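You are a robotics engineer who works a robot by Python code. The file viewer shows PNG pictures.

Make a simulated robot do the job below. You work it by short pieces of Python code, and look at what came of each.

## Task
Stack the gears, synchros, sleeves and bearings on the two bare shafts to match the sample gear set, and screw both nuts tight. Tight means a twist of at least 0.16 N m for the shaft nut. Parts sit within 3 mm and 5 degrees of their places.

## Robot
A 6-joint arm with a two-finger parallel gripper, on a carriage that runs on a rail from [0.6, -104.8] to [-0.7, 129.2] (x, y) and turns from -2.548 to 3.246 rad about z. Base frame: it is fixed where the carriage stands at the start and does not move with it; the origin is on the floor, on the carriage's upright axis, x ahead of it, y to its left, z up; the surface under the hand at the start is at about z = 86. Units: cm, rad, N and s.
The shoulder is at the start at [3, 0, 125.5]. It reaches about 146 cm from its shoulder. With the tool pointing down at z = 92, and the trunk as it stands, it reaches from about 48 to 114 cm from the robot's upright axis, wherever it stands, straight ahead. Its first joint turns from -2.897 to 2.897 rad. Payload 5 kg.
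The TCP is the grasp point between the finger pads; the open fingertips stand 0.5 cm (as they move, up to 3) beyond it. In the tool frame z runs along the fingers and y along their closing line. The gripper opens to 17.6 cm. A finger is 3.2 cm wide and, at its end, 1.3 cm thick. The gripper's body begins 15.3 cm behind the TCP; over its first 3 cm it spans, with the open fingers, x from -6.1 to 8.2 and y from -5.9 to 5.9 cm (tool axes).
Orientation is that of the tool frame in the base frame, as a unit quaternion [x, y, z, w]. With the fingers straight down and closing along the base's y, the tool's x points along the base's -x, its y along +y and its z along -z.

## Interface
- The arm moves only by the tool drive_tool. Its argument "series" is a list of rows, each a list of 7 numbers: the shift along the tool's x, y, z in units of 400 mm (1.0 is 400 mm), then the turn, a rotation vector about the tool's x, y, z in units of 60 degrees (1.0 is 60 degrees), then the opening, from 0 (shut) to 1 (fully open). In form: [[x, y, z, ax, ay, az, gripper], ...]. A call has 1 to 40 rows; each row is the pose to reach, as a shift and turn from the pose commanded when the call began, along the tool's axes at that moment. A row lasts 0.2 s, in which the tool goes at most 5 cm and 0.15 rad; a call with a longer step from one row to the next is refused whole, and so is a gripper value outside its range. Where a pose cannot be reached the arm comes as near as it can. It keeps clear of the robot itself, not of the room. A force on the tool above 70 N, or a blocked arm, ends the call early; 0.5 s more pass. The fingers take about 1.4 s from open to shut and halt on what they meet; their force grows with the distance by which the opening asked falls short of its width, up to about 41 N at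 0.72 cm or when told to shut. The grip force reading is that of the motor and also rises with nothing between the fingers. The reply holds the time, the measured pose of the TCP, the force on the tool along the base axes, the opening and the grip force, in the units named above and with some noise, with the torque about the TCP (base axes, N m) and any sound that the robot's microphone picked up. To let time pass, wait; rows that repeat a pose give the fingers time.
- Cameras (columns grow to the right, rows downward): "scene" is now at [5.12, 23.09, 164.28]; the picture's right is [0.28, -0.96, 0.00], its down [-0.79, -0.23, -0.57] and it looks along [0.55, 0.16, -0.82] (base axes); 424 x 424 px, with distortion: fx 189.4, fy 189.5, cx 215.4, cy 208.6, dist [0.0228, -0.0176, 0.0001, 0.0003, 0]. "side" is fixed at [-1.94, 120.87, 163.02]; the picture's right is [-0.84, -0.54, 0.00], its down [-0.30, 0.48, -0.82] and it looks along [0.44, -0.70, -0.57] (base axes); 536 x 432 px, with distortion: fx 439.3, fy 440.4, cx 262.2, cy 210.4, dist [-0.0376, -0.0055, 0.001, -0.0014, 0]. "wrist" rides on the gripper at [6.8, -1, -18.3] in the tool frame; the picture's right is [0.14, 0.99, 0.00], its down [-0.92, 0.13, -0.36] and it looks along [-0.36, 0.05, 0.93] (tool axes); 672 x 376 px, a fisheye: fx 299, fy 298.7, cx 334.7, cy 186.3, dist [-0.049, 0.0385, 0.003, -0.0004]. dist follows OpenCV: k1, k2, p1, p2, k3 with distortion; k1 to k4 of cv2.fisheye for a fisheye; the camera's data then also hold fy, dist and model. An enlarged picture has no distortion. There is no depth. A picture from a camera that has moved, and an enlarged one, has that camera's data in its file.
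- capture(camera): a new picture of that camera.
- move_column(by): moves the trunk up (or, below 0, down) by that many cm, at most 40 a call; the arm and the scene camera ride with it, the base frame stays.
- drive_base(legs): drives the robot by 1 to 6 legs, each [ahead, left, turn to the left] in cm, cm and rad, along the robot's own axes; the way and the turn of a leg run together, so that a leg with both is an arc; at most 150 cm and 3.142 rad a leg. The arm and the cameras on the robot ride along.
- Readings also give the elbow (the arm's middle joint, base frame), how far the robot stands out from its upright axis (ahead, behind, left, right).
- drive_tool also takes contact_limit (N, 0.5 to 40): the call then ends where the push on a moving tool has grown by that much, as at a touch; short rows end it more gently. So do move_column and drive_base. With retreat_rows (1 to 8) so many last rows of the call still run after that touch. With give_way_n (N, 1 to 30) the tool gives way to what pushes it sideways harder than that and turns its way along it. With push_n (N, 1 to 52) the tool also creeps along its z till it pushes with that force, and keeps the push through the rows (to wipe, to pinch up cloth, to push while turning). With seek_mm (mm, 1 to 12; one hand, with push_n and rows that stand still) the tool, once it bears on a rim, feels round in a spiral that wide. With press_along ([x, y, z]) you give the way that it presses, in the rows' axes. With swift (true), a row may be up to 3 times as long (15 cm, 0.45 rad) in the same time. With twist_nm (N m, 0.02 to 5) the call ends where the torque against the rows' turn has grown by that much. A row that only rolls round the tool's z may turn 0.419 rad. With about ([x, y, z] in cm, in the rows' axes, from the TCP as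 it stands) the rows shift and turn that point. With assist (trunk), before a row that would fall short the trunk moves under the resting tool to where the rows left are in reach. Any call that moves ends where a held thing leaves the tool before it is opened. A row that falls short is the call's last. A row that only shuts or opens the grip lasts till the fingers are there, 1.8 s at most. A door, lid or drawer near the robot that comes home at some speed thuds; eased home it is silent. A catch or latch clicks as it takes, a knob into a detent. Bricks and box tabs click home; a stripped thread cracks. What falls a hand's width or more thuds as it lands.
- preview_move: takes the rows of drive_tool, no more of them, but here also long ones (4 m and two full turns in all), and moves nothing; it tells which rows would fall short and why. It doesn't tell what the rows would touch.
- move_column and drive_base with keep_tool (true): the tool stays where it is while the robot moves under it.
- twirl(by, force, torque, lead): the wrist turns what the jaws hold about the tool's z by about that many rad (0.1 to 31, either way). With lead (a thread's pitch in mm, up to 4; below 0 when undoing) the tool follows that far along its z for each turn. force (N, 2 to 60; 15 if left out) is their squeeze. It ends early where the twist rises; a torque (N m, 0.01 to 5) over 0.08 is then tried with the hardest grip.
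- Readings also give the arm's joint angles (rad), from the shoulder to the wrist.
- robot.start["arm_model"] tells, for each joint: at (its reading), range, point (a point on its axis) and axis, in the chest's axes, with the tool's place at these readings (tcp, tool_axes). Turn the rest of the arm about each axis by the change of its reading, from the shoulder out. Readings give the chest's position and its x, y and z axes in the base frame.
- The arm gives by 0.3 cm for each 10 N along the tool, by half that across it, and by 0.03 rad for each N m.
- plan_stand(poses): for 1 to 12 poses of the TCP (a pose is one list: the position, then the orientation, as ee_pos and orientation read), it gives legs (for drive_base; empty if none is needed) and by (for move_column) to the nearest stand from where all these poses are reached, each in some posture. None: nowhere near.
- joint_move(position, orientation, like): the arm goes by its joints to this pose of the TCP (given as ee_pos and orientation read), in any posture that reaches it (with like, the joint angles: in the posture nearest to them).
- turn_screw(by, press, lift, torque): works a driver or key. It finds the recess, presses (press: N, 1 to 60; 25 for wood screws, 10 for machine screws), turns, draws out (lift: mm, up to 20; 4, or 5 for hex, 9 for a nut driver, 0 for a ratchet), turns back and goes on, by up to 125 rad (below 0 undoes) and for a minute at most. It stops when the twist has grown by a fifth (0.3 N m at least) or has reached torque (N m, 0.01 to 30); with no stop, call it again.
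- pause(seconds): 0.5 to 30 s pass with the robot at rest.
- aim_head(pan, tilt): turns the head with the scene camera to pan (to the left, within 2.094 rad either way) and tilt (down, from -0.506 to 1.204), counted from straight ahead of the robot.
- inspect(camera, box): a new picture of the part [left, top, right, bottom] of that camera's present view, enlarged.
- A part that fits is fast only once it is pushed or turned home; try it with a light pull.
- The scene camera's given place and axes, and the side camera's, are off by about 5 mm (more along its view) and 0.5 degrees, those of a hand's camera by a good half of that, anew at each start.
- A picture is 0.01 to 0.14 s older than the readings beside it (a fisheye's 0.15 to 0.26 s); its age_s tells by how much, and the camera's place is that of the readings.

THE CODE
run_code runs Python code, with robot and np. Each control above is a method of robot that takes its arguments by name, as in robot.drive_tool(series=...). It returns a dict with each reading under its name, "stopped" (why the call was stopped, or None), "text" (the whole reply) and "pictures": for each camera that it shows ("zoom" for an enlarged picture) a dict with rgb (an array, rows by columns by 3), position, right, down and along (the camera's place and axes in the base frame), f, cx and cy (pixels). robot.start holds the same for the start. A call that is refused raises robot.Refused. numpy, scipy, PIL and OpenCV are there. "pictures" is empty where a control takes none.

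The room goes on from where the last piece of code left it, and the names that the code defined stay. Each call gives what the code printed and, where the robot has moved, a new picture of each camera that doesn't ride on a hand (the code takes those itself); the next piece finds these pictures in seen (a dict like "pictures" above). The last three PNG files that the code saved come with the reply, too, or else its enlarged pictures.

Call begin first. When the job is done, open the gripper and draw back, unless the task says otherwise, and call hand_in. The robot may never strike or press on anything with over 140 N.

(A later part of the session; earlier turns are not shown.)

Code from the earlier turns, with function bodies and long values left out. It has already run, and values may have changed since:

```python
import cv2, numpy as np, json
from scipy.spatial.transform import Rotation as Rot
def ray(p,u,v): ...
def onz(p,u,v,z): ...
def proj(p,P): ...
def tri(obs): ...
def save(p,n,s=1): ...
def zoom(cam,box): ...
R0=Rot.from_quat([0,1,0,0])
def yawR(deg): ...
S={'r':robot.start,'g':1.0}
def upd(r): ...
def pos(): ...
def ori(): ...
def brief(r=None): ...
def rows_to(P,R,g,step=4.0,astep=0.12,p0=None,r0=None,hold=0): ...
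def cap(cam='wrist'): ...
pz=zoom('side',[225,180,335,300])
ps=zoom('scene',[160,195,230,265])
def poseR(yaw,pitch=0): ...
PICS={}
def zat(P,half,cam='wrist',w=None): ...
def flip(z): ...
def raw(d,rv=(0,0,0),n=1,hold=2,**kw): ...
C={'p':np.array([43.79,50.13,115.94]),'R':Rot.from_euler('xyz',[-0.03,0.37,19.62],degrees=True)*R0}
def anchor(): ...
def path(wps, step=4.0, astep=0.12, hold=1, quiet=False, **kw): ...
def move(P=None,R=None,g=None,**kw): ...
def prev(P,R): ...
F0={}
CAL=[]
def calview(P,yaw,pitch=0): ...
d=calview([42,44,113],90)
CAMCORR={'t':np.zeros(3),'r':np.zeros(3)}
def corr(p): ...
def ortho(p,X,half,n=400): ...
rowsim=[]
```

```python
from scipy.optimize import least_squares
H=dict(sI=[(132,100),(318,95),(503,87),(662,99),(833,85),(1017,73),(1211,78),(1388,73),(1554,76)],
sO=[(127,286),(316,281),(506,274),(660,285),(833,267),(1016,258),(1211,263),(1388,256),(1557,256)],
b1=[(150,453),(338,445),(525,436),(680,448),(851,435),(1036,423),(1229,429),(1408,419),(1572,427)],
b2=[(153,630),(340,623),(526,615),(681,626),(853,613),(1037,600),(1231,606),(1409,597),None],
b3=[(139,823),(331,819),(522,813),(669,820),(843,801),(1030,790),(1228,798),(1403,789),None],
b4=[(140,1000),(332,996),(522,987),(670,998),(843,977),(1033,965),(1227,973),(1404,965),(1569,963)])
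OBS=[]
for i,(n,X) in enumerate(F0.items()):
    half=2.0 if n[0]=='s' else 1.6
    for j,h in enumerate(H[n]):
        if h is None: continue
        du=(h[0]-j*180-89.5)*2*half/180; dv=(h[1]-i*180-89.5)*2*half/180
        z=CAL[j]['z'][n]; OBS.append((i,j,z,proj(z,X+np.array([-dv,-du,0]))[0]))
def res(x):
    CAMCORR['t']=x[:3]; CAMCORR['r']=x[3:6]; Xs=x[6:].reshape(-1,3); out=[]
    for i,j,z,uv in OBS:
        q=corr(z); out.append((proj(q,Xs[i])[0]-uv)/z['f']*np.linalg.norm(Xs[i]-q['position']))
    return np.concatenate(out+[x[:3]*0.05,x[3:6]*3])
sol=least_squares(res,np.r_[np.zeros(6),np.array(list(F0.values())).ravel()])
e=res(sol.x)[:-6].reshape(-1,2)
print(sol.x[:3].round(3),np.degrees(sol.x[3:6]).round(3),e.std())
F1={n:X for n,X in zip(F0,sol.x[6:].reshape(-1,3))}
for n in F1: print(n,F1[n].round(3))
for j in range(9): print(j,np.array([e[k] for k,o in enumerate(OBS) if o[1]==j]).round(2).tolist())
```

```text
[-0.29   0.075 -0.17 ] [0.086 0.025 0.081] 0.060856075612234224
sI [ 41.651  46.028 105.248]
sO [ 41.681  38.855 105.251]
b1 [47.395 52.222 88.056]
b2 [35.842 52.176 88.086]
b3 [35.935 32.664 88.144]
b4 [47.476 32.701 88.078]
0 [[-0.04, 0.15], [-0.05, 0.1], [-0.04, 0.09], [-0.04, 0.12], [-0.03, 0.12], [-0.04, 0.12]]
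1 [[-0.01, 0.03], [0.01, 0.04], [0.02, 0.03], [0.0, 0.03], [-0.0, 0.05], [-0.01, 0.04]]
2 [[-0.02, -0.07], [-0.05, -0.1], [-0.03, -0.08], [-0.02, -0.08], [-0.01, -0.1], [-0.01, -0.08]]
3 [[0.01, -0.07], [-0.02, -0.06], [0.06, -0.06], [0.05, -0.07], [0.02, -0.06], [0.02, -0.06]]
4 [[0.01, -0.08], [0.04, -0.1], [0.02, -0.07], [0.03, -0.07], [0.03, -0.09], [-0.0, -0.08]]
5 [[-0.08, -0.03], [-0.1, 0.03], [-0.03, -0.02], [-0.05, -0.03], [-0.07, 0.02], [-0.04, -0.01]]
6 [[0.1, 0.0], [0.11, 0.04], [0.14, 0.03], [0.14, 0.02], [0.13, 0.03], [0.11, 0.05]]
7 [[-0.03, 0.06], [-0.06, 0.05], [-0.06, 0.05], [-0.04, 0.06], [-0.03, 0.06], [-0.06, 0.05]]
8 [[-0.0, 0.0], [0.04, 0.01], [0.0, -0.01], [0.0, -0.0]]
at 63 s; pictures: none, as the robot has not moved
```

```python
CMD=[([42,44,113],90,0),([42,44,113],145,0),([42,44,113],200,0),([42,44,124],90,0),([42,44,113],20,0),([42,44,113],-40,0),([42,44,113],-90,0),([42,44,124],-90,0),([44,44,110],0,25)]
def camM(p):
    M=np.stack([p['right'],p['down'],p['along']],1); U,_,Vt=np.linalg.svd(M); return U@Vt
Ts=[d['R'].inv().apply(d['w']['position']-d['p']) for d in CAL]
Rs=Rot.from_matrix([d['R'].inv().as_matrix()@camM(d['w']) for d in CAL])
print(np.round(Ts,3)); TC=np.mean(Ts,0); RC=Rs.mean(); print(np.degrees((RC.inv()*Rs).as_rotvec()).round(3))
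def withpose(p,P,R):
    q=dict(p); q['position']=np.array(P)+R.apply(TC); q['right'],q['down'],q['along']=(R*RC).as_matrix().T; return q
def toolpose(p):
    R=Rot.from_matrix(camM(p))*RC.inv(); return np.array(p['position'])-R.apply(TC),R
for al in (0,0.5,1):
    OB2=[]
    for i,j,z,uv in OBS:
        Pm,Rm=toolpose(z); Pc=np.array(CMD[j][0],float); Rc=poseR(*CMD[j][1:])
        OB2.append((i,j,withpose(z,Pm+al*(Pc-Pm),Rm*Rot.from_rotvec(al*(Rm.inv()*Rc).as_rotvec())),uv))
    def res2(x):
        CAMCORR['t']=x[:3]; CAMCORR['r']=x[3:6]; Xs=x[6:].reshape(-1,3); out=[]
        for i,j,z,uv in OB2:
            q=corr(z); out.append((proj(q,Xs[i])[0]-uv)/z['f']*np.linalg.norm(Xs[i]-q['position']))
        return np.concatenate(out+[x[:3]*0.05,x[3:6]*3])
    s2=least_squares(res2,sol.x); e=res2(s2.x)[:-6]
    print(al,s2.x[:3].round(3),np.degrees(s2.x[3:6]).round(3),e.std(),s2.x[6:12].round(2))
res(sol.x)
for j,d in enumerate(CAL):
    Pm,Rm=toolpose(d['w']); print((Pm-CMD[j][0]).round(2),np.degrees((Rm*poseR(*CMD[j][1:]).inv()).as_rotvec()).round(2), [np.abs(z['position']-d['w']['position']).max() for z in d['z'].values()][:2])
```

```text
[[  6.841  -0.937 -18.265]
 [  6.726  -0.876 -18.362]
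 [  6.661  -1.046 -18.406]
 [  6.805  -0.812 -18.309]
 [  6.874  -1.005 -18.218]
 [  6.862  -0.966 -18.184]
 [  6.915  -1.109 -18.254]
 [  7.005  -0.969 -18.253]
 [  6.82   -0.855 -18.344]]
[[ 0.1    0.062  0.02 ]
 [ 0.029  0.015  0.06 ]
 [-0.158  0.08   0.057]
 [ 0.075 -0.205  0.113]
 [-0.072  0.021 -0.24 ]
 [ 0.056 -0.029 -0.039]
 [-0.078 -0.013 -0.075]
 [-0.072  0.063  0.015]
 [ 0.12   0.004  0.091]]
0 [-0.29   0.075 -0.17 ] [0.086 0.025 0.081] 0.06085607526545459 [ 41.65  46.03 105.25  41.68  38.85 105.25]
0.5 [-0.35   0.124 -0.044] [0.161 0.094 0.218] 0.053099365035960924 [ 41.65  46.04 105.4   41.65  38.93 105.4 ]
1 [-0.407  0.176  0.105] [0.24  0.161 0.358] 0.08991140308561323 [ 41.64  46.04 105.56  41.62  39.01 105.56]
[ 0.01 -0.22 -0.07] [ 0.3  -0.19  0.  ] [np.float64(0.0), np.float64(0.0)]
[-0.01 -0.08 -0.01] [ 0.14 -0.19  0.04] [np.float64(0.0), np.float64(0.0)]
[-0.12 -0.09  0.06] [ 0.11 -0.09  0.01] [np.float64(0.0), np.float64(0.0)]
[-0.07 -0.16 -0.13] [ 0.11 -0.16  0.31] [np.float64(0.0), np.float64(0.0)]
[ 0.1  -0.11 -0.05] [ 0.11 -0.19  0.15] [np.float64(0.0), np.float64(0.0)]
[ 0.02 -0.   -0.09] [ 0.21 -0.01  0.15] [np.float64(0.0), np.float64(0.0)]
[-0.18  0.02 -0.08] [ 0.08 -0.13  0.23] [np.float64(0.0), np.float64(0.0)]
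[ 0.25 -0.06 -0.02] [ 0.1  -0.24  0.17] [np.float64(0.0), np.float64(0.0)]
[-0.06 -0.03  0.05] [ 0.12 -0.17  0.18] [np.float64(0.0), np.float64(0.0)]
at 63 s; pictures: none, as the robot has not moved
```

```python
def fitcircle(p,X,r,dr=0.25,sign=0,ch=None,n=180,it=3,mask=None,fixr=False):
    X=np.array(X,float); im=p['rgb'].astype(np.float32)
    th=np.linspace(0,2*np.pi,n,endpoint=False)
    for k in range(it):
        rr=r+np.linspace(-dr,dr,61)
        P=np.stack([X[0]+np.cos(th)[:,None]*rr,X[1]+np.sin(th)[:,None]*rr,np.full((n,61),X[2])],-1)
        uv=proj(p,P.reshape(-1,3)).astype(np.float32).reshape(n,61,2)
        s=cv2.remap(im,uv[...,0],uv[...,1],cv2.INTER_LINEAR)
        s=cv2.GaussianBlur(s,(7,1),1.2)
        g=np.gradient(s,axis=1)
        if ch is not None: g=g@np.array(ch,float); g=np.abs(g) if sign==0 else g*sign
        else: g=np.linalg.norm(g,axis=2) if sign==0 else g.mean(2)*sign
        j=g[:,2:-2].argmax(1)+2; wgt=g[np.arange(n),j]
        Q=P[np.arange(n),j,:2]; ok=wgt>max(0.25*np.median(wgt),0.2)
        ok&=(uv[:,30,0]>0)&(uv[:,30,1]>0)&(uv[:,30,0]<im.shape[1])&(uv[:,30,1]<im.shape[0])
        if mask is not None: ok&=mask(th)
        Q=Q[ok]
        f=lambda x: np.r_[np.linalg.norm(Q-x[:2],axis=1)-(r if fixr else x[2]),1e-3*(x[2]-r)]
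        so=least_squares(f,np.r_[X[:2],r],loss='cauchy',f_scale=0.015)
        X[:2]=so.x[:2]; r=r if fixr else so.x[2]; dr=max(dr*0.6,0.07)
    return X,r,float((np.abs(f(so.x))<0.025).sum()/n)
move([42,44,113],yawR(90),hold=0)
for k in range(8):
    if k%2==1: upd(robot.pause(seconds=0.5))
    elif k>0: raw([0,0,0])
    z=zoom('wrist',[320,68,376,124])
    X,r_,q=fitcircle(corr(z),F1['sO'],0.92,sign=-1)
    print(S['r']['ee_pos'],S['r']['orientation'],toolpose(z)[0].round(2),z['along'],X.round(3),round(r_,3),q,proj(corr(z),X).round(1))
```

```text
t 65.9 p [ 42.26  43.94 112.95] rpy [-8.000e-02 -2.400e-01  9.016e+01] F [0.9, -0.9, 0.6] T [0.1, 0.04, -0.01] w 17.59 gf 0.0 stop None
[42.26, 43.94, 112.95] [0.708, -0.706, -0.001, -0.002] [ 42.08  43.95 112.92] [-0.0499  0.3618 -0.9309] [ 41.701  38.758 105.251] 0.891 1.0055555555555555 [[355.3 354.7]]
[42.25, 43.94, 112.95] [0.708, -0.707, -0.001, -0.001] [ 42.06  43.95 112.92] [-0.0497  0.361  -0.9313] [ 41.696  38.792 105.251] 0.89 1.0055555555555555 [[351.2 358. ]]
[42.25, 43.94, 112.95] [0.708, -0.707, -0.001, -0.001] [ 42.06  43.95 112.92] [-0.0495  0.3611 -0.9313] [ 41.711  38.789 105.251] 0.89 1.0055555555555555 [[350.1 357.3]]
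[42.25, 43.94, 112.95] [0.708, -0.707, -0.001, -0.001] [ 42.06  43.95 112.92] [-0.0495  0.3611 -0.9313] [ 41.711  38.789 105.251] 0.89 1.0055555555555555 [[350.1 357.3]]
[42.25, 43.94, 112.95] [0.708, -0.707, -0.001, -0.001] [ 42.06  43.95 112.92] [-0.0495  0.361  -0.9313] [ 41.711  38.787 105.251] 0.89 1.0055555555555555 [[350.1 357.3]]
[42.25, 43.94, 112.95] [0.708, -0.707, -0.001, -0.001] [ 42.06  43.95 112.92] [-0.0495  0.361  -0.9313] [ 41.711  38.787 105.251] 0.89 1.0055555555555555 [[350.1 357.3]]
[42.25, 43.94, 112.95] [0.708, -0.707, -0.001, -0.001] [ 42.06  43.95 112.92] [-0.0495  0.3611 -0.9313] [ 41.711  38.788 105.251] 0.89 1.0055555555555555 [[350.1 357.3]]
[42.25, 43.94, 112.95] [0.708, -0.707, -0.001, -0.001] [ 42.06  43.95 112.92] [-0.0495  0.3611 -0.9313] [ 41.711  38.789 105.251] 0.89 1.0055555555555555 [[350.1 357.3]]
at 70 s; pictures: scene, side, 168_zoom.png, 170_zoom.png, 172_zoom.png
```

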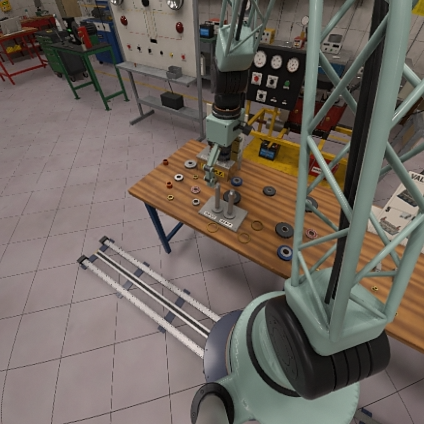

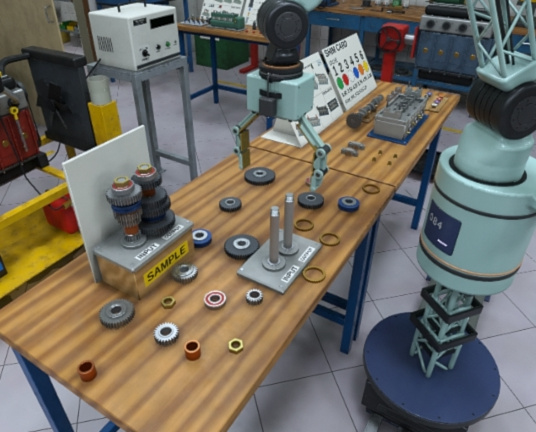

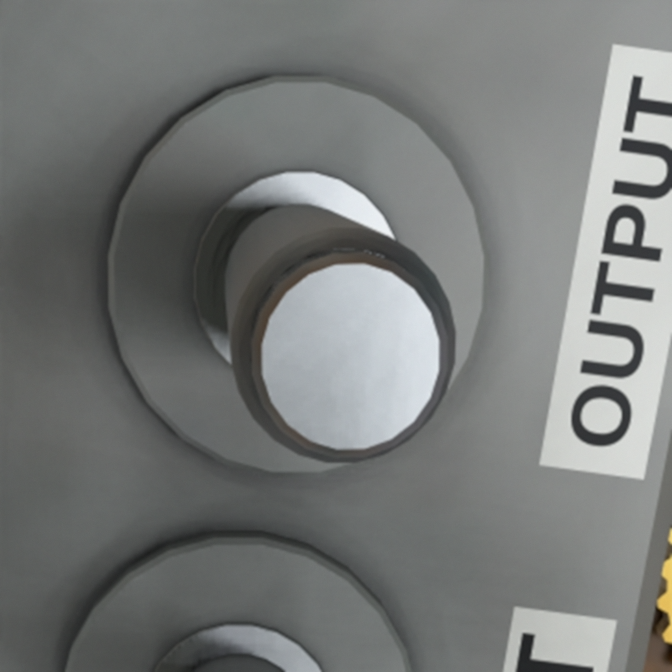

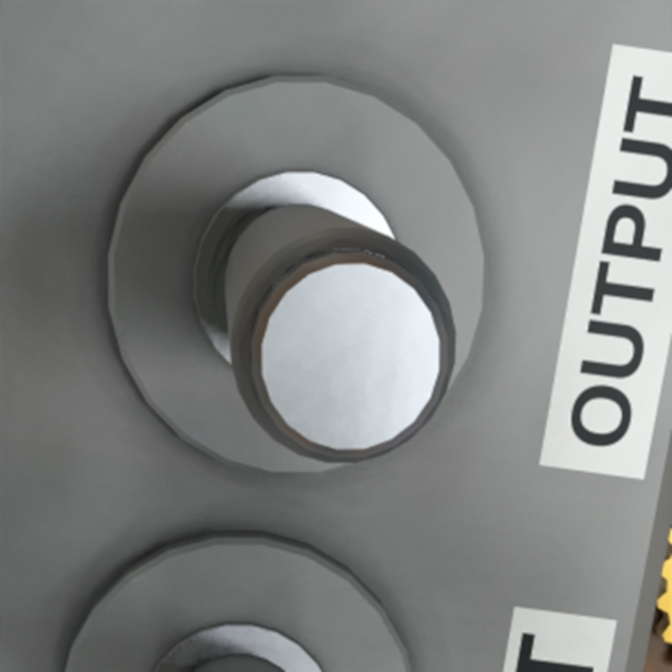

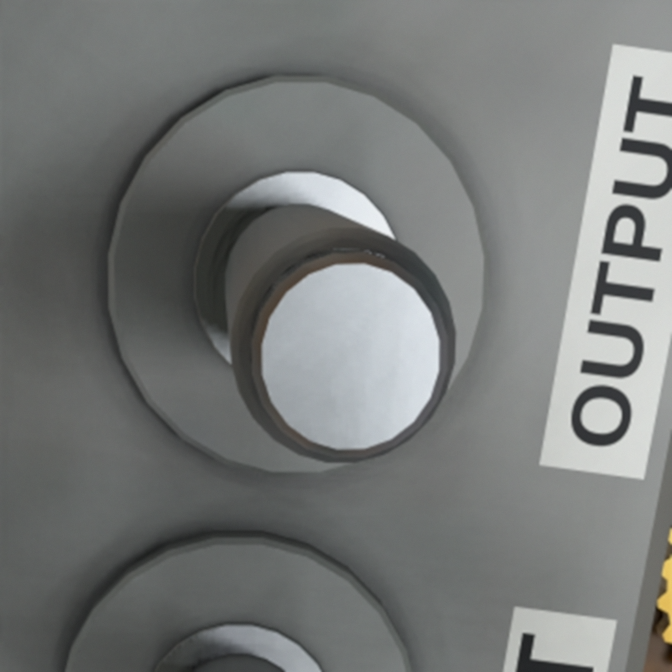

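```python
def blend(ps,ws):
    P=sum(w*np.array(p[0],float) for p,w in zip(ps,ws))/sum(ws)
    R=Rot.concatenate([p[1] for p in ps]).mean(weights=ws); return P,R
bp=np.mean([0.5*(toolpose(d['w'])[0]+d['p'])-CMD[j][0] for j,d in enumerate(CAL)],0)
br=Rot.from_rotvec(np.mean([(d['R']*poseR(*CMD[j][1:]).inv()).as_rotvec() for j,d in enumerate(CAL)],0))
print(bp,np.degrees(br.as_rotvec()))
for ws in ([1,1,0.001],[1,1,2],[1,1,1]):
    OB2=[]
    for i,j,z,uv in OBS:
        P,R=blend([toolpose(z),(CAL[j]['p'],CAL[j]['R']),(CMD[j][0]+bp,br*poseR(*CMD[j][1:]))],ws)
        OB2.append((i,j,withpose(z,P,R),uv))
    s2=least_squares(res2,sol.x); e=res2(s2.x)[:-6]
    print(ws,s2.x[:3].round(3),np.degrees(s2.x[3:6]).round(3),e.std(),s2.x[6:12].round(2))
F1={n:X for n,X in zip(F0,s2.x[6:].reshape(-1,3))}
C['p']=C['p']+bp; C['R']=br*C['R']
def fix(z,usecmd=True):
    P,R=blend([toolpose(z),(pos(),ori()),(C['p'],C['R'])],[1,1,1 if usecmd else 1e-4])
    q=corr(withpose(z,P,R)); q['tp']=P; q['tR']=R; return q
def look(X,halfcm,w=None):
    # calibrated zoom round a world point
    w=w or fix(cap())
    c=proj(w,X)[0]; half=max(28,299*halfcm/np.linalg.norm(np.array(X)-w['position'])*1.25)
    half=min(half,180); H_,W_=w['rgb'].shape[:2]
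    c=np.clip(c,[half,half],[W_-half,H_-half])
    return fix(zoom('wrist',[round(c[0]-half),round(c[1]-half),round(c[0]+half),round(c[1]+half)]))
PT=dict(slv1=(56.8,95.6),slv2=(42.1,80.2),nut1=(35.1,73.3),nut2=(56.4,71.4),g1=(64.3,81.3),g2=(50.3,79.6),g3=(39.7,59.3),g4=(59.9,61.9),brg1=(47.2,65),hub1=(65.9,48.3),G1=(53.5,44.7),G2=(68.5,28.9),G3=(70,8.7),G4=(47.8,13),brg2=(52.6,1.7),hub2=(36.8,8.8),r1=(31,43.3),r2=(33.9,27.7),r3=(43.4,25.4),r4=(33.7,-5.3))
PT={k:np.array([v[0],v[1]-0.6,87.8]) for k,v in PT.items()}
RAD=dict(slv1=1.7,slv2=1.7,nut1=1.8,nut2=1.8,g1=3.9,g2=2.6,g3=2.0,g4=3.1,brg1=2.4,hub1=3.1,G1=5,G2=3.5,G3=5.6,G4=4.5,brg2=2.4,hub2=3.1,r1=2.8,r2=2.8,r3=2.8,r4=2.8)
VIEWS={k:[] for k in PT}
def survey(P,R,names):
    move(P,R,hold=3); upd(robot.pause(seconds=0.5)); w=fix(cap())
    for n in names: VIEWS[n].append(look(PT[n],RAD[n]+1.2,w))
LEFT=['slv1','slv2','nut1','nut2','g1','g2','g3','g4','brg1']
move([45,60,120],yawR(90))
survey([48,82,118],yawR(90),LEFT)
survey([48,72,118],yawR(-20),LEFT)
def mont(names,views,n=260):
    return np.vstack([np.hstack([ortho(VIEWS[k][v],PT[k],RAD[k]+1.2,n) for k in names]) for v in views])
save(np.vstack([mont(LEFT[:5],[0,1]),mont(LEFT[4:],[0,1])]),'a')
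```

```text
[ 0.03246845 -0.09079664 -0.03641097] [ 0.19459434 -0.15515279  0.13628653]
[1, 1, 0.001] [-0.267  0.195 -0.209] [ 0.246 -0.095  0.453] 0.04364826438303734 [ 41.7   46.02 105.35  41.68  38.86 105.33]
[1, 1, 2] [-0.328  0.183 -0.011] [0.252 0.01  0.453] 0.058160186815687145 [ 41.7   46.   105.44  41.69  38.91 105.42]
[1, 1, 1] [-0.307  0.187 -0.079] [ 0.25  -0.026  0.453] 0.050047057201013705 [ 41.7   46.01 105.4   41.69  38.89 105.39]
t 71.6 p [ 45.04  60.12 119.81] rpy [ 0.    0.16 90.  ] F [-0.2, 0.5, -0.4] T [-0.02, -0.02, 0.01] w 17.59 gf 0.0 stop None
t 73.6 p [ 47.88  81.99 117.96] rpy [ 8.e-02 -8.e-02  9.e+01] F [-0.5, -0.2, 0.4] T [-0.03, -0.03, 0.01] w 17.59 gf 0.1 stop None
t 78.0 p [ 47.89  72.09 117.94] rpy [  0.02  -0.11 -19.92] F [-0.8, -0.5, 1.0] T [0.0, -0.02, 0.02] w 17.59 gf 0.0 stop None
at 79 s; pictures: scene, side, a.png
```

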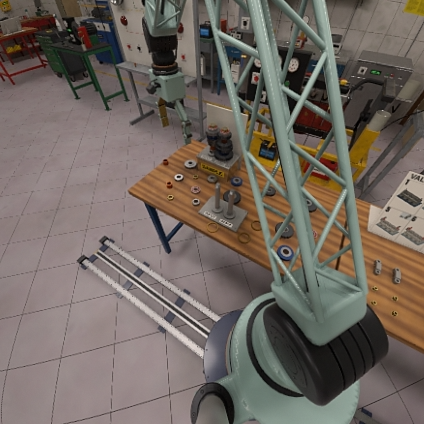

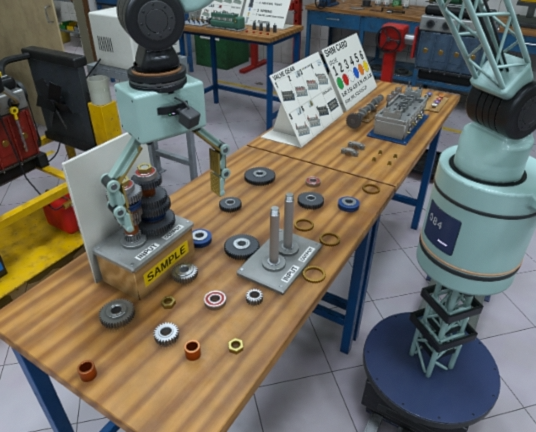

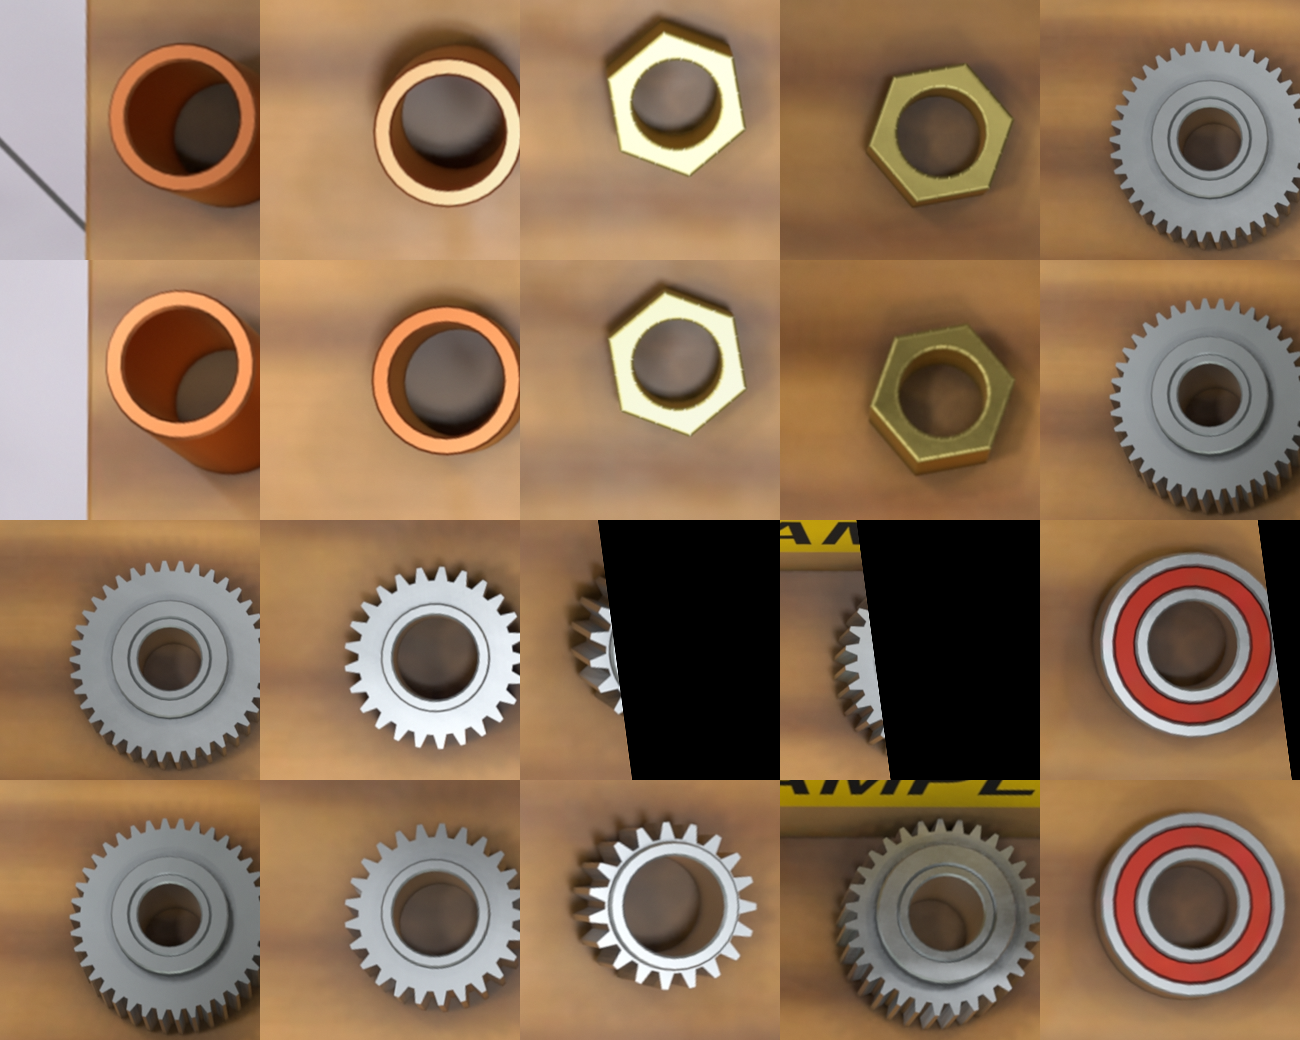

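```python
def fix(z,wc=0.3):
    P,R=blend([toolpose(z),(pos(),ori()),(C['p'],C['R'])],[1,1,wc+1e-4])
    q=corr(withpose(z,P,R)); q['tp']=P; q['tR']=R; return q
MID=['r1','r2','r3','G1','hub1','G2','g3','g4']
RIGHT=['r2','r3','r4','hub2','G4','brg2','G3','G2']
move([48,60,118],yawR(40))
survey([52,36,118],yawR(90),MID)
survey([44,42,118],yawR(-10),MID)
move([52,30,118],yawR(40))
survey([54,6,118],yawR(90),RIGHT)
survey([52,16,118],yawR(-90),RIGHT)
def mont2(names,n=200):
    rows=[]
    for v in range(4):
        rows.append(np.hstack([ortho(VIEWS[k][v],PT[k],RAD[k]+1.4,n) if len(VIEWS[k])>v else np.zeros((n,n,3),np.uint8) for k in names]))
    return np.vstack(rows)
save(mont2(['r1','r2','r3','r4','G1','hub1','G2']),'a'); save(mont2(['g3','g4','hub2','G4','brg2','G3']),'b')
```

```text
t 80.8 p [ 47.83  59.87 117.81] rpy [-0.15 -0.07 40.24] F [0.0, 0.8, -0.8] T [-0.05, -0.01, -0.02] w 17.59 gf 0.0 stop None
t 83.1 p [ 52.05  35.79 117.94] rpy [-0.16 -0.16 90.16] F [-0.1, 0.3, -0.1] T [-0.02, 0.03, -0.01] w 17.59 gf 0.1 stop None
t 87.3 p [ 44.06  42.01 118.03] rpy [  0.1    0.12 -10.1 ] F [-0.3, 0.1, 0.1] T [0.0, 0.02, -0.03] w 17.59 gf 0.1 stop None
t 90.0 p [ 51.99  30.01 117.96] rpy [ 0.    0.   40.13] F [-0.3, 0.6, 0.3] T [0.0, -0.03, -0.04] w 17.59 gf 0.1 stop None
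t 92.3 p [ 54.12   6.17 117.76] rpy [-0.   -0.16 90.08] F [0.5, 0.3, -0.4] T [0.01, 0.04, 0.0] w 17.59 gf 0.0 stop None
t 99.2 p [ 52.03  16.19 118.  ] rpy [-8.000e-02 -2.400e-01 -8.992e+01] F [-1.0, -0.3, 0.4] T [-0.02, -0.01, -0.01] w 17.59 gf 0.0 stop None
at 100 s; pictures: scene, side, a.png, b.png
```

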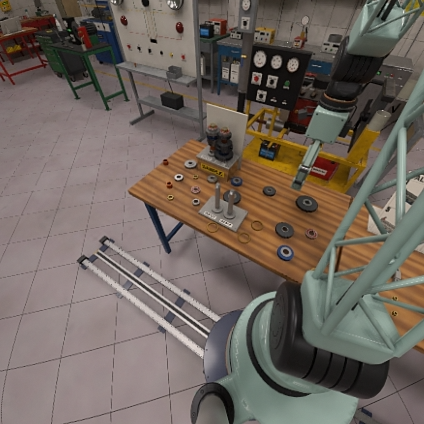

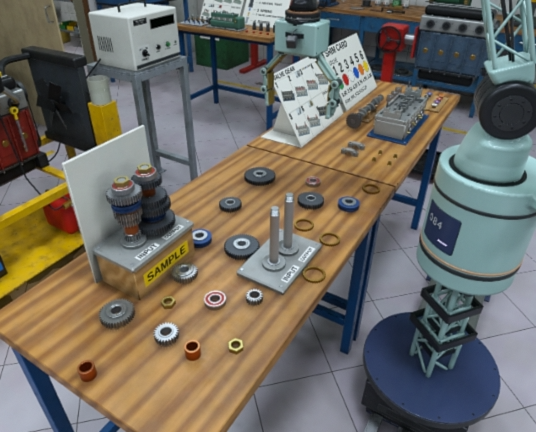

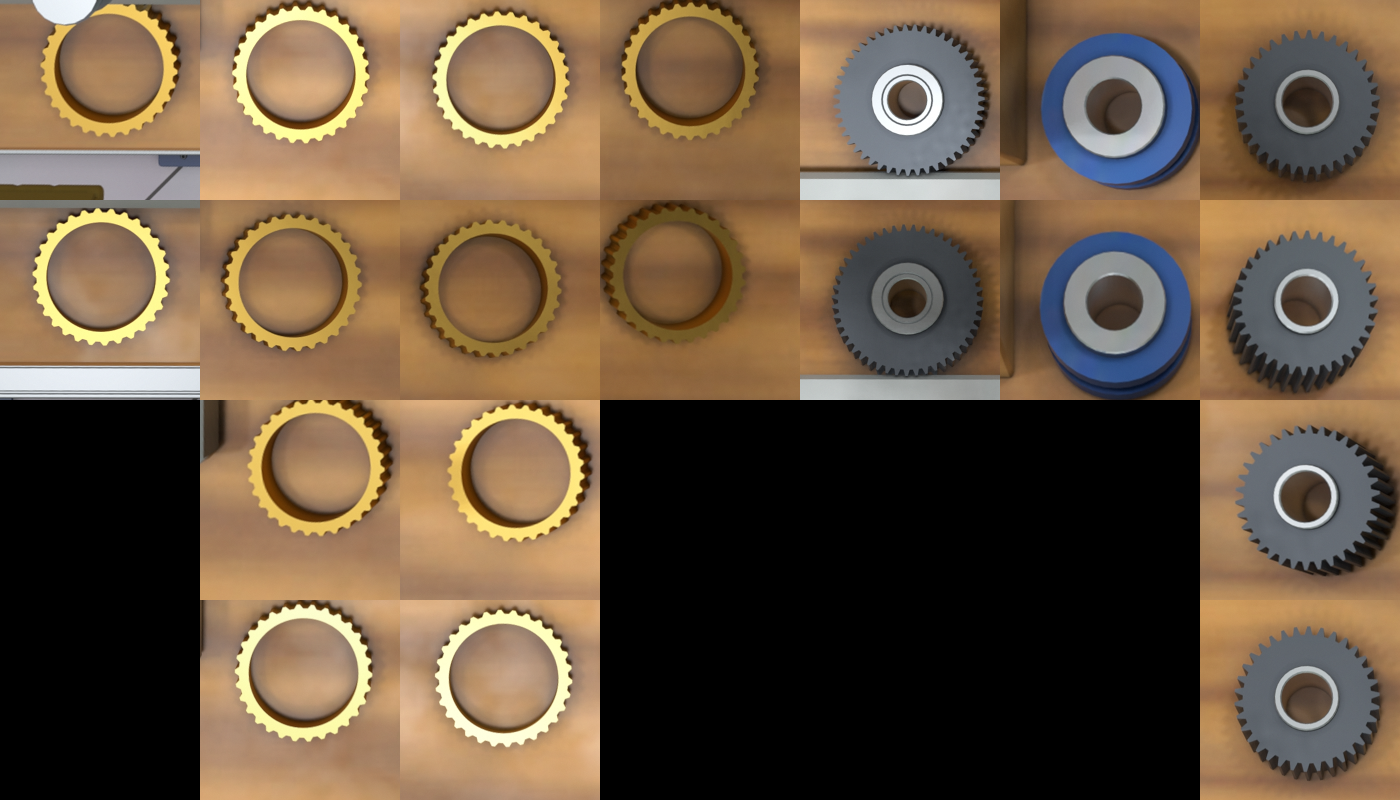

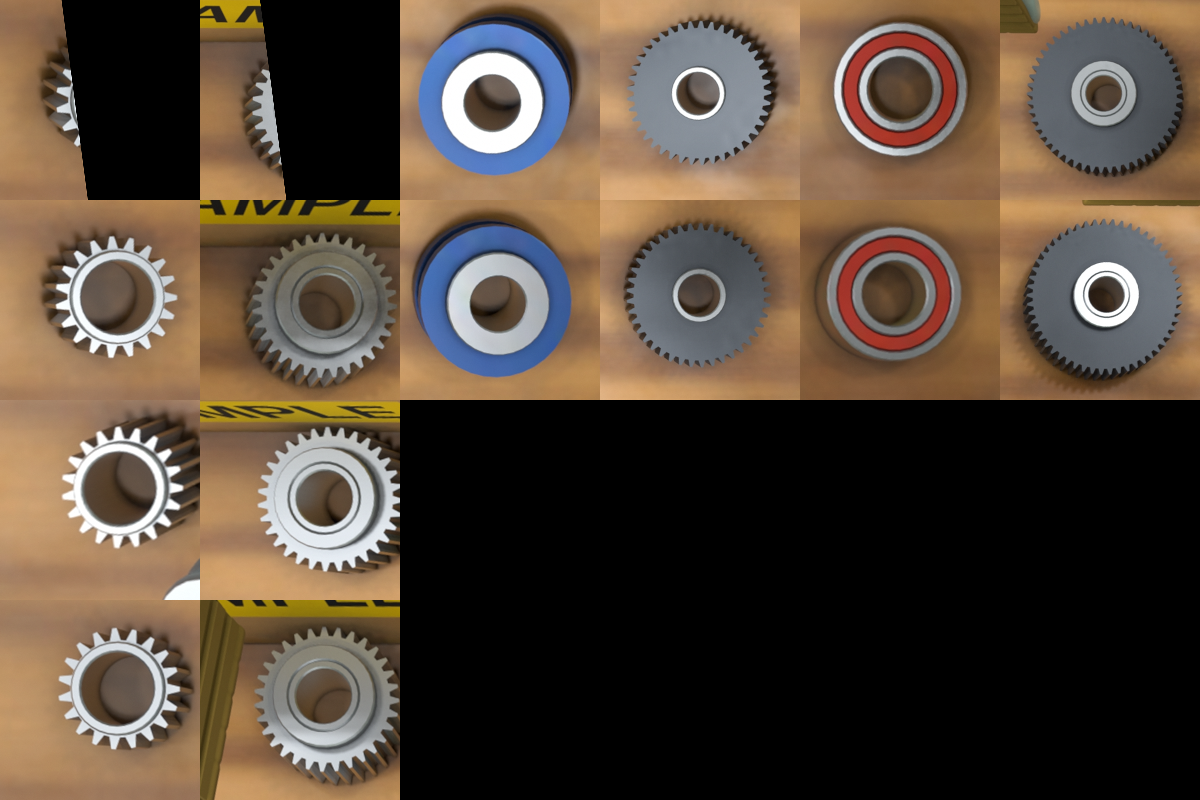

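```python
I200=dict(r1={0:(111,68),1:(101,277)},r2={0:(301,75),1:(293,282),2:(316,467),3:(304,672)},r3={0:(501,79),1:(492,288),2:(517,472),3:(504,678)},r4={0:(690,70),1:(677,274)},G1={0:(907,100),1:(907,299)},hub1={0:(1113,106),1:(1115,302)},G2={0:(1307,101),1:(1306,301),2:(1305,496),3:(1306,697)},g3={1:(116,297),2:(122,488),3:(118,689)},g4={1:(327,299),2:(324,498),3:(323,696)},hub2={0:(492,102),1:(498,303)},G4={0:(698,93),1:(699,295)},brg2={0:(900,89),1:(894,293)},G3={0:(1103,93),1:(1107,294)})
I260=dict(slv1={0:(182,117),1:(179,364)},slv2={0:(448,133),1:(446,380)},nut1={0:(676,103),1:(677,363)},nut2={0:(940,133),1:(942,393)},g1={0:(1209,139),1:(1209,395)},g2={0:(435,657),1:(435,913)},brg1={0:(1192,644),1:(1192,904)})
def bore(k): return 2.25 if k[0]=='r' else 1.05 if k[:3]=='nut' else 1.29
OB3={}
for I,n,ex in ((I200,200,1.4),(I260,260,1.2)):
    for k,vs in I.items():
        OB3[k]=[]
        for v,(u_,v_) in vs.items():
            s=2*(RAD[k]+ex)/n; X=PT[k]+np.array([-(v_%n-(n-1)/2)*s,-(u_%n-(n-1)/2)*s,0])
            z=VIEWS[k][v]; Xf,r_,q=fitcircle(z,X,bore(k),dr=0.13)
            OB3[k].append((z,proj(z,Xf)[0],r_/np.linalg.norm(Xf-z['position']),q,np.linalg.norm(Xf-X)))
        X,e=tri([(o[0],*o[1]) for o in OB3[k]])
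        print(k,X.round(2),np.round(e,2),[round(o[2]*np.linalg.norm(X-o[0]['position']),2) for o in OB3[k]],[round(o[3],2) for o in OB3[k]],[round(o[4],2) for o in OB3[k]])
```

```text
r1 [31.82 42.66 86.61] [0.02 0.02] [np.float64(2.35), np.float64(2.35)] [0.95, 1.01] [np.float64(0.1), np.float64(0.03)]
r2 [34.63 27.05 86.64] [0.1  0.07 0.15 0.03] [np.float64(2.35), np.float64(2.35), np.float64(2.35), np.float64(2.35)] [1.01, 1.01, 1.01, 1.01] [np.float64(0.04), np.float64(0.02), np.float64(0.02), np.float64(0.05)]
r3 [44.12 24.69 86.63] [0.1  0.07 0.14 0.03] [np.float64(2.35), np.float64(2.35), np.float64(2.35), np.float64(2.35)] [1.01, 1.01, 1.01, 1.01] [np.float64(0.03), np.float64(0.03), np.float64(0.07), np.float64(0.04)]
r4 [34.37 -5.63 86.62] [0.03 0.03] [np.float64(2.36), np.float64(2.35)] [1.01, 0.96] [np.float64(0.03), np.float64(0.05)]
G1 [53.51 43.6  88.01] [0.02 0.02] [np.float64(1.28), np.float64(1.23)] [1.01, 1.0] [np.float64(0.04), np.float64(0.07)]
hub1 [65.54 46.99 88.16] [0.02 0.02] [np.float64(1.28), np.float64(1.24)] [0.68, 0.74] [np.float64(0.01), np.float64(0.04)]
G2 [68.54 27.98 87.81] [0.13 0.08 0.14 0.08] [np.float64(1.26), np.float64(1.24), np.float64(1.28), np.float64(1.29)] [0.78, 0.72, 1.01, 0.92] [np.float64(0.03), np.float64(0.01), np.float64(0.02), np.float64(0.01)]
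g3 [39.98 58.1  87.78] [0.19 0.08 0.12] [np.float64(1.29), np.float64(1.28), np.float64(1.29)] [1.0, 1.01, 1.01] [np.float64(0.06), np.float64(0.13), np.float64(0.06)]
g4 [59.91 60.14 87.92] [0.17 0.07 0.1 ] [np.float64(1.25), np.float64(1.29), np.float64(1.25)] [0.76, 0.93, 0.68] [np.float64(0.15), np.float64(0.03), np.float64(0.03)]
hub2 [36.82  8.44 88.35] [0.05 0.05] [np.float64(1.28), np.float64(1.28)] [1.01, 0.86] [np.float64(0.03), np.float64(0.04)]
G4 [48.13 12.49 87.86] [0.06 0.06] [np.float64(1.28), np.float64(1.26)] [1.01, 0.79] [np.float64(0.03), np.float64(0.04)]
brg2 [52.91  1.1  87.25] [0.05 0.05] [np.float64(1.29), np.float64(1.25)] [0.87, 0.74] [np.float64(0.01), np.float64(0.03)]
G3 [70.3   7.76 88.21] [0.06 0.06] [np.float64(1.28), np.float64(1.28)] [1.01, 0.92] [np.float64(0.03), np.float64(0.06)]
slv1 [56.8  93.17 89.53] [0.01 0.01] [np.float64(1.26), np.float64(1.27)] [1.01, 1.01] [np.float64(0.0), np.float64(0.01)]
slv2 [42.28 78.19 89.38] [0.02 0.02] [np.float64(1.27), np.float64(1.27)] [1.01, 1.01] [np.float64(0.02), np.float64(0.01)]
nut1 [35.7  72.08 87.78] [0.01 0.01] [np.float64(1.05), np.float64(1.05)] [1.01, 0.97] [np.float64(0.01), np.float64(0.01)]
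nut2 [56.35 70.06 87.69] [0.02 0.02] [np.float64(1.05), np.float64(1.03)] [0.99, 0.96] [np.float64(0.02), np.float64(0.01)]
g1 [63.78 79.08 88.44] [0.01 0.01] [np.float64(1.27), np.float64(1.23)] [0.79, 0.81] [np.float64(0.05), np.float64(0.01)]
g2 [50.07 77.62 88.58] [0.02 0.02] [np.float64(1.27), np.float64(1.27)] [1.01, 0.88] [np.float64(0.01), np.float64(0.02)]
brg1 [47.34 63.78 87.95] [0.01 0.01] [np.float64(1.28), np.float64(1.27)] [0.89, 0.84] [np.float64(0.04), np.float64(0.04)]
at 100 s; pictures: none, as the robot has not moved
```

```python
ALL=[];names=list(F0)+list(OB3); X0=list(F1.values())
for i,j,z,uv in OBS:
    P,R=blend([toolpose(z),(CAL[j]['p'],CAL[j]['R']),(CMD[j][0]+bp,br*poseR(*CMD[j][1:]))],[1,1,0.3])
    ALL.append((i,withpose(z,P,R),uv))
for k in OB3:
    X0.append(tri([(o[0],*o[1]) for o in OB3[k]])[0])
    for o in OB3[k]: ALL.append((names.index(k),withpose(o[0],o[0]['tp'],o[0]['tR']),o[1]))
def res3(x):
    CAMCORR['t']=x[:3]; CAMCORR['r']=x[3:6]; Xs=x[6:].reshape(-1,3); out=[]
    for i,z,uv in ALL:
        q=corr(z); out.append((proj(q,Xs[i])[0]-uv)/z['f']*np.linalg.norm(Xs[i]-q['position']))
    return np.concatenate(out+[x[:3]*0.1,x[3:6]*5])
s3=least_squares(res3,np.r_[s2.x[:6],np.array(X0).ravel()]); e=res3(s3.x)[:-6]
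print(s3.x[:3].round(3),np.degrees(s3.x[3:6]).round(3),e.std())
XS={n:X for n,X in zip(names,s3.x[6:].reshape(-1,3))}
for n in XS: print(n,XS[n].round(2))
```

```text
[-0.316  0.18  -0.103] [0.232 0.061 0.093] 0.03847011461800341
sI [ 41.69  46.01 105.37]
sO [ 41.72  38.88 105.36]
b1 [47.43 52.21 88.08]
b2 [35.88 52.18 88.05]
b3 [35.96 32.66 88.01]
b4 [47.51 32.72 88.07]
r1 [31.81 42.55 86.62]
r2 [34.63 26.94 86.69]
r3 [44.13 24.64 86.68]
r4 [34.49 -5.74 86.67]
G1 [53.49 43.64 88.02]
hub1 [65.5  47.1  88.17]
G2 [68.5  28.09 87.87]
g3 [39.93 58.03 87.84]
g4 [59.83 60.21 87.98]
hub2 [36.83  8.33 88.36]
G4 [48.12 12.46 87.87]
brg2 [52.98  1.1  87.26]
G3 [70.33  7.88 88.2 ]
slv1 [56.81 93.41 89.07]
slv2 [42.25 78.18 88.98]
nut1 [35.64 71.98 87.33]
nut2 [56.5  70.07 87.27]
g1 [63.95 79.23 88.  ]
g2 [50.11 77.66 88.16]
brg1 [47.45 63.67 87.53]
at 100 s; pictures: none, as the robot has not moved
```

```python
def G(w): return float(np.clip(w/17.6,0,1))
def grip(w,hold=1,quiet=False): return move(None,None,G(w),hold=hold,quiet=quiet)
move([58.5,18,100],yawR(0),G(12))
TIP=[]
for wd in (12,9,6,3.5):
    move([58.5,18,91],yawR(0),quiet=True); grip(wd,hold=2,quiet=True)
    move([58.5,18,89.6],quiet=True)
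    r=move([58.5,18,86.3],step=0.12,contact_limit=3,hold=0)
    r2=upd(robot.pause(seconds=0.5)); brief(r2)
    TIP.append((r2['gripper_width'],r2['ee_pos'][2],r2['wrist_force'][2]))
move([58.5,18,95],yawR(0)); print(TIP); print(r['text'])
```

```text
t 103.2 p [ 58.62  17.98 100.07] rpy [0. 0. 0.] F [-0.3, -0.5, -0.1] T [0.05, 0.01, -0.01] w 11.95 gf 0.0 stop None
t 109.0 p [58.57 18.1  88.28] rpy [ 0.    0.   -0.11] F [-0.3, -0.1, -0.8] T [-0.03, 0.0, -0.02] w 11.95 gf 0.5 stop stopped in row 13: the force on the tool changed by as much as was asked; the commanded pose now lies on the row's line, as far along as the tool got
t 109.5 p [58.57 18.09 88.28] rpy [ 0.    0.   -0.11] F [-0.4, -0.7, -0.1] T [-0.05, 0.03, -0.01] w 11.95 gf 0.0 stop None
t 114.7 p [58.36 17.83 88.77] rpy [ 0.   -0.11  0.  ] F [0.1, 0.2, -0.1] T [-0.05, -0.02, 0.01] w 8.98 gf 0.2 stop stopped in row 9: the force on the tool changed by as much as was asked; the commanded pose now lies on the row's line, as far along as the tool got
t 115.2 p [58.37 17.84 88.77] rpy [ 0.   -0.11 -0.11] F [-0.4, 0.3, 1.5] T [-0.07, 0.01, 0.01] w 8.98 gf 0.4 stop None
t 119.8 p [58.52 18.05 88.96] rpy [-0.11  0.23 -0.  ] F [0.0, -0.1, 0.0] T [0.03, -0.03, 0.05] w 5.96 gf 0.3 stop stopped in row 7: the force on the tool changed by as much as was asked; the commanded pose now lies on the row's line, as far along as the tool got
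t 120.3 p [58.52 18.05 88.96] rpy [-0.11  0.34 -0.  ] F [0.2, -0.5, 1.0] T [0.05, -0.02, 0.02] w 5.96 gf 0.0 stop None
t 125.2 p [58.43 18.02 89.02] rpy [-0.11 -0.11 -0.11] F [-0.4, 0.7, 0.0] T [-0.01, 0.03, -0.04] w 3.42 gf 0.0 stop stopped in row 8: the force on the tool changed by as much as was asked; the commanded pose now lies on the row's line, as far along as the tool got
t 125.7 p [58.43 18.02 89.01] rpy [-0.11 -0.11 -0.11] F [0.0, 0.2, 0.5] T [0.03, -0.02, 0.02] w 3.42 gf 0.0 stop None
t 126.7 p [58.61 17.94 94.79] rpy [-0.11 -0.23 -0.11] F [-0.4, -0.7, 0.5] T [0.03, -0.04, 0.0] w 3.42 gf 0.0 stop None
[(11.95, 88.28, -0.1), (8.98, 88.77, 1.5), (5.96, 88.96, 1.0), (3.42, 89.01, 0.5)]
clock: 125.2
ee_pos: [58.43, 18.02, 89.02]
orientation: [0.001, 1.0, -0.001, 0.001]
wrist_force: [-0.4, 0.7, 0.0]
torque: [-0.01, 0.03, -0.04]
gripper_width: 3.42
grip_force: 0.0
joint angles: [0.632, 0.78, 0.0, 2.246, -0.007, 0.113, 0.279]
elbow: [49.12, 15.36, 168.62]
joints allow a turn about the tool's z of: [2.793, -3.316]
trunk travel left (down, up): [-22.2, 12.8]
robot x, y, heading: [-0.1, 0.39, 0.907]
stands out: [127.4, 108.4, 105.4, 90.2]
chest position: [-0.05, 0.02, 125.45]
chest axes: [[0.6189, 0.7855, 0.0], [-0.7855, 0.6189, 0.0], [0.0, 0.0, 1.0]]
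head pan, tilt: [-0.349, 0.901]
stopped in row 8: the force on the tool changed by as much as was asked; the commanded pose now lies on the row's line, as far along as the tool got
at 127 s; pictures: scene, side
```

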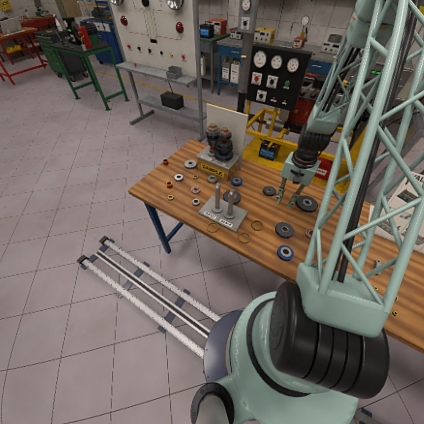

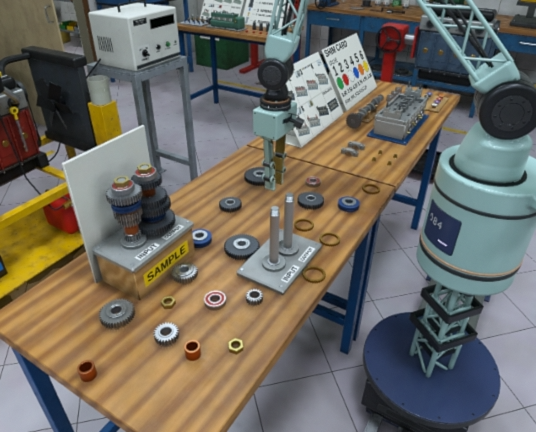

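```python
st=robot.start['pictures']
print('board TL',tri([(st['side'],64,163),(st['scene'],148,112)]))
print('board TR',tri([(st['side'],143,125),(st['scene'],199,118)]))
zz=PICS['topL']
print('box corners',onz(corr(zz),404/1.5,790/1.5,96.8).round(1),onz(corr(zz),392/1.5,765/1.5,86).round(1),onz(corr(zz),45/1.5,690/1.5,86).round(1),'table edge',onz(corr(zz),400/1.5,62/1.5,86).round(1),onz(corr(zz),955/1.5,155/1.5,86).round(1))
TZ=86.0
def ext(w): return 3.02-10.6+np.sqrt(10.6**2-(max(w-4,0)/2)**2)
def path(wps,step=4.0,astep=0.12,hold=1,quiet=False,**kw):
    rows=[]; pp,rr=C['p'],C['R']
    for wp in wps:
        P,R,g=wp[:3]; st=wp[3] if len(wp)>3 else step
        P=pp if P is None else np.array(P,float); R=rr if R is None else R
        if g is not None: S['g']=float(g)
        rv=(rr.inv()*R).as_rotvec()
        n=int(max(1,np.ceil(np.linalg.norm(P-pp)/st-1e-6),np.ceil(np.linalg.norm(rv)/astep-1e-6)))
        for k in range(1,n+1): rows.append((pp+(P-pp)*k/n,rr*Rot.from_rotvec(rv*k/n),S['g']))
        pp,rr=P,R
    rows+=[rows[-1]]*hold
    while rows:
        p0,r0=C['p'],C['R']; n=0
        while n<min(40,len(rows)) and (r0.inv()*rows[n][1]).magnitude()<2.9: n+=1
        ch,rows=rows[:n],rows[n:]
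        ser=[[float(x) for x in list(r0.inv().apply(P-p0)/40)+list((r0.inv()*R).as_rotvec()/(np.pi/3))+[g]] for P,R,g in ch]
        r=upd(robot.drive_tool(series=ser,**kw))
        C['p'],C['R']=ch[-1][0],ch[-1][1]
        off=np.linalg.norm(pos()-C['p']); aoff=(ori().inv()*C['R']).magnitude()
        if r['stopped'] or off>1.0 or aoff>0.05 or 'short' in r['text']:
            if r['stopped'] and "on the row's line" in r['stopped']:
                pts=[(p0,r0)]+[(c[0],c[1]) for c in ch]; best=None
                for a_,b_ in zip(pts[:-1],pts[1:]):
                    for t in np.linspace(0,1,41):
                        Pq=a_[0]+t*(b_[0]-a_[0]); Rq=a_[1]*Rot.from_rotvec(t*(a_[1].inv()*b_[1]).as_rotvec())
                        dd=np.linalg.norm(Pq-pos())**2+(10*(Rq.inv()*ori()).magnitude())**2
                        if best is None or dd<best[0]: best=(dd,Pq,Rq)
                C['p'],C['R']=best[1],best[2]
            else: anchor()
            brief(r)
            if not r['stopped']: print('OFF',off,aoff,r['text']); raise RuntimeError('fell short')
            if 'contact_limit' not in kw and 'twist_nm' not in kw: raise RuntimeError('stopped '+str(r['stopped']))
            return r
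    if not quiet: brief(r)
    return r
def brief(r=None):
    r=r or S['r']
    e=(Rot.from_quat(r['orientation'])*R0.inv()).as_euler('xyz',degrees=True)
    snd=[l for l in r['text'].split('\n') if 'sound' in l.lower() or 'heard' in l.lower()]
    print('t',r['clock'],'p',r['ee_pos'],'rpy',[round(float(x),1) for x in e],'F',r['wrist_force'],'T',r['torque'],'w',r['gripper_width'],'gf',r['grip_force'],(r['stopped'] or '')[:70],*snd)
def trim(a=0.3):
    # pull the tracked commanded pose toward the reading (free air only)
    C['p']=C['p']+a*(pos()-C['p']); C['R']=C['R']*Rot.from_rotvec(a*(C['R'].inv()*ori()).as_rotvec())
def fly(P,R=None,g=None,zs=113,quiet=True):
    p=C['p']; zs=max(zs,P[2]); wps=[]
    if p[2]<zs-0.05: wps.append(([p[0],p[1],zs],None,None,3))
    wps.append(([P[0],P[1],zs],R,g))
    if P[2]<zs-0.05: wps.append((P,None,None,3))
    r=path(wps,hold=2,quiet=quiet); trim(0.25); return r
def drive_to(y=None,h=None):
    r=S['r']; cy=r['chest position'][1]; ax=r['chest axes'][0]; ch=np.arctan2(ax[1],ax[0]); legs=[]
    if y is not None and abs(y-cy)>1:
        d=np.array([-1.3/234,1])*(y-cy); legs.append([float(d[0]*np.cos(ch)+d[1]*np.sin(ch)),float(-d[0]*np.sin(ch)+d[1]*np.cos(ch)),0.0])
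    if h is not None and abs(h-ch)>0.02: legs.append([0.0,0.0,float(h-ch)])
    if legs:
        r=upd(robot.drive_base(legs=legs)); upd(robot.pause(seconds=0.5)); anchor(); brief(r); print(r['chest position'],r['robot x, y, heading'])
DIA=dict(slv1=3.3,slv2=3.3,nut1=3.0,nut2=3.0,g1=7.9,g2=5.2,g3=4.0,g4=6.3,brg1=5.2,brg2=5.2,hub1=6.8,hub2=6.8,G1=9.9,G2=7.2,G3=11.15,G4=8.8,r1=5.8,r2=5.8,r3=5.8,r4=5.8)
HT=dict(slv1=3.0,slv2=3.0,nut1=1.25,nut2=1.25,g1=2.05,g2=1.8,g3=1.8,g4=2.05,brg1=1.35,brg2=1.35,hub1=2.25,hub2=2.25,G1=2.05,G2=1.8,G3=2.05,G4=1.8,r1=0.68,r2=0.68,r3=0.68,r4=0.68)
LOC={k:np.array([XS[k][0],XS[k][1],TZ+HT[k]]) for k in DIA}
def draw(z,X,rs,half,n=400):
    im=ortho(z,X,half,n)
    for r_ in rs: cv2.circle(im,(int((n-1)/2*16),int((n-1)/2*16)),int(r_/half*n/2*16),(0,255,0),1,cv2.LINE_AA,4)
    return im
def locate(k,X=None,show=True,dr=0.2):
    X=LOC[k] if X is None else X
    z=look(X,DIA[k]/2+0.8); Xf,r_,q=fitcircle(z,X,bore(k)+(0.1 if k[0]=='r' else 0),dr=dr)
    print('locate',k,Xf.round(2),'r',round(r_,3),'q',round(q,2),'moved',(Xf-X).round(2)[:2])
    S['z']=z; S['im']=draw(z,Xf,[r_,DIA[k]/2],DIA[k]/2+0.8)
    return Xf
fly([50,45,120],yawR(0),G(10.5))
fly([60,80,120],yawR(-90))
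move([63.95,80,108]); 
LOC['g1']=locate('g1'); save(S['im'],'a'); save(cap(),'b',1.5)
```

```text
board TL (array([ 76.32301138,  74.95737181, 119.84631237]), [0.2452056631908592, 0.24520566319090153])
board TR (array([ 77.20931175,  51.54936013, 119.89476531]), [0.699144111263618, 0.6991441112635611])
box corners [62.3 73.7 96.8] [65.5 74.6 86. ] [63.5 52.2 86. ] table edge [27.4 68.3 86. ] [27.5 97.4 86. ]
t 135.9 p [63.91, 79.92, 107.77] rpy [-0.1, 0.1, -89.8] F [-0.7, -0.2, 0.0] T [-0.03, 0.03, 0.03] w 10.51 gf 0.0 
locate g1 [63.87 79.19 88.05] r 1.287 q 1.01 moved [-0.08 -0.04]
at 136 s; pictures: scene, side, a.png, b.png
```

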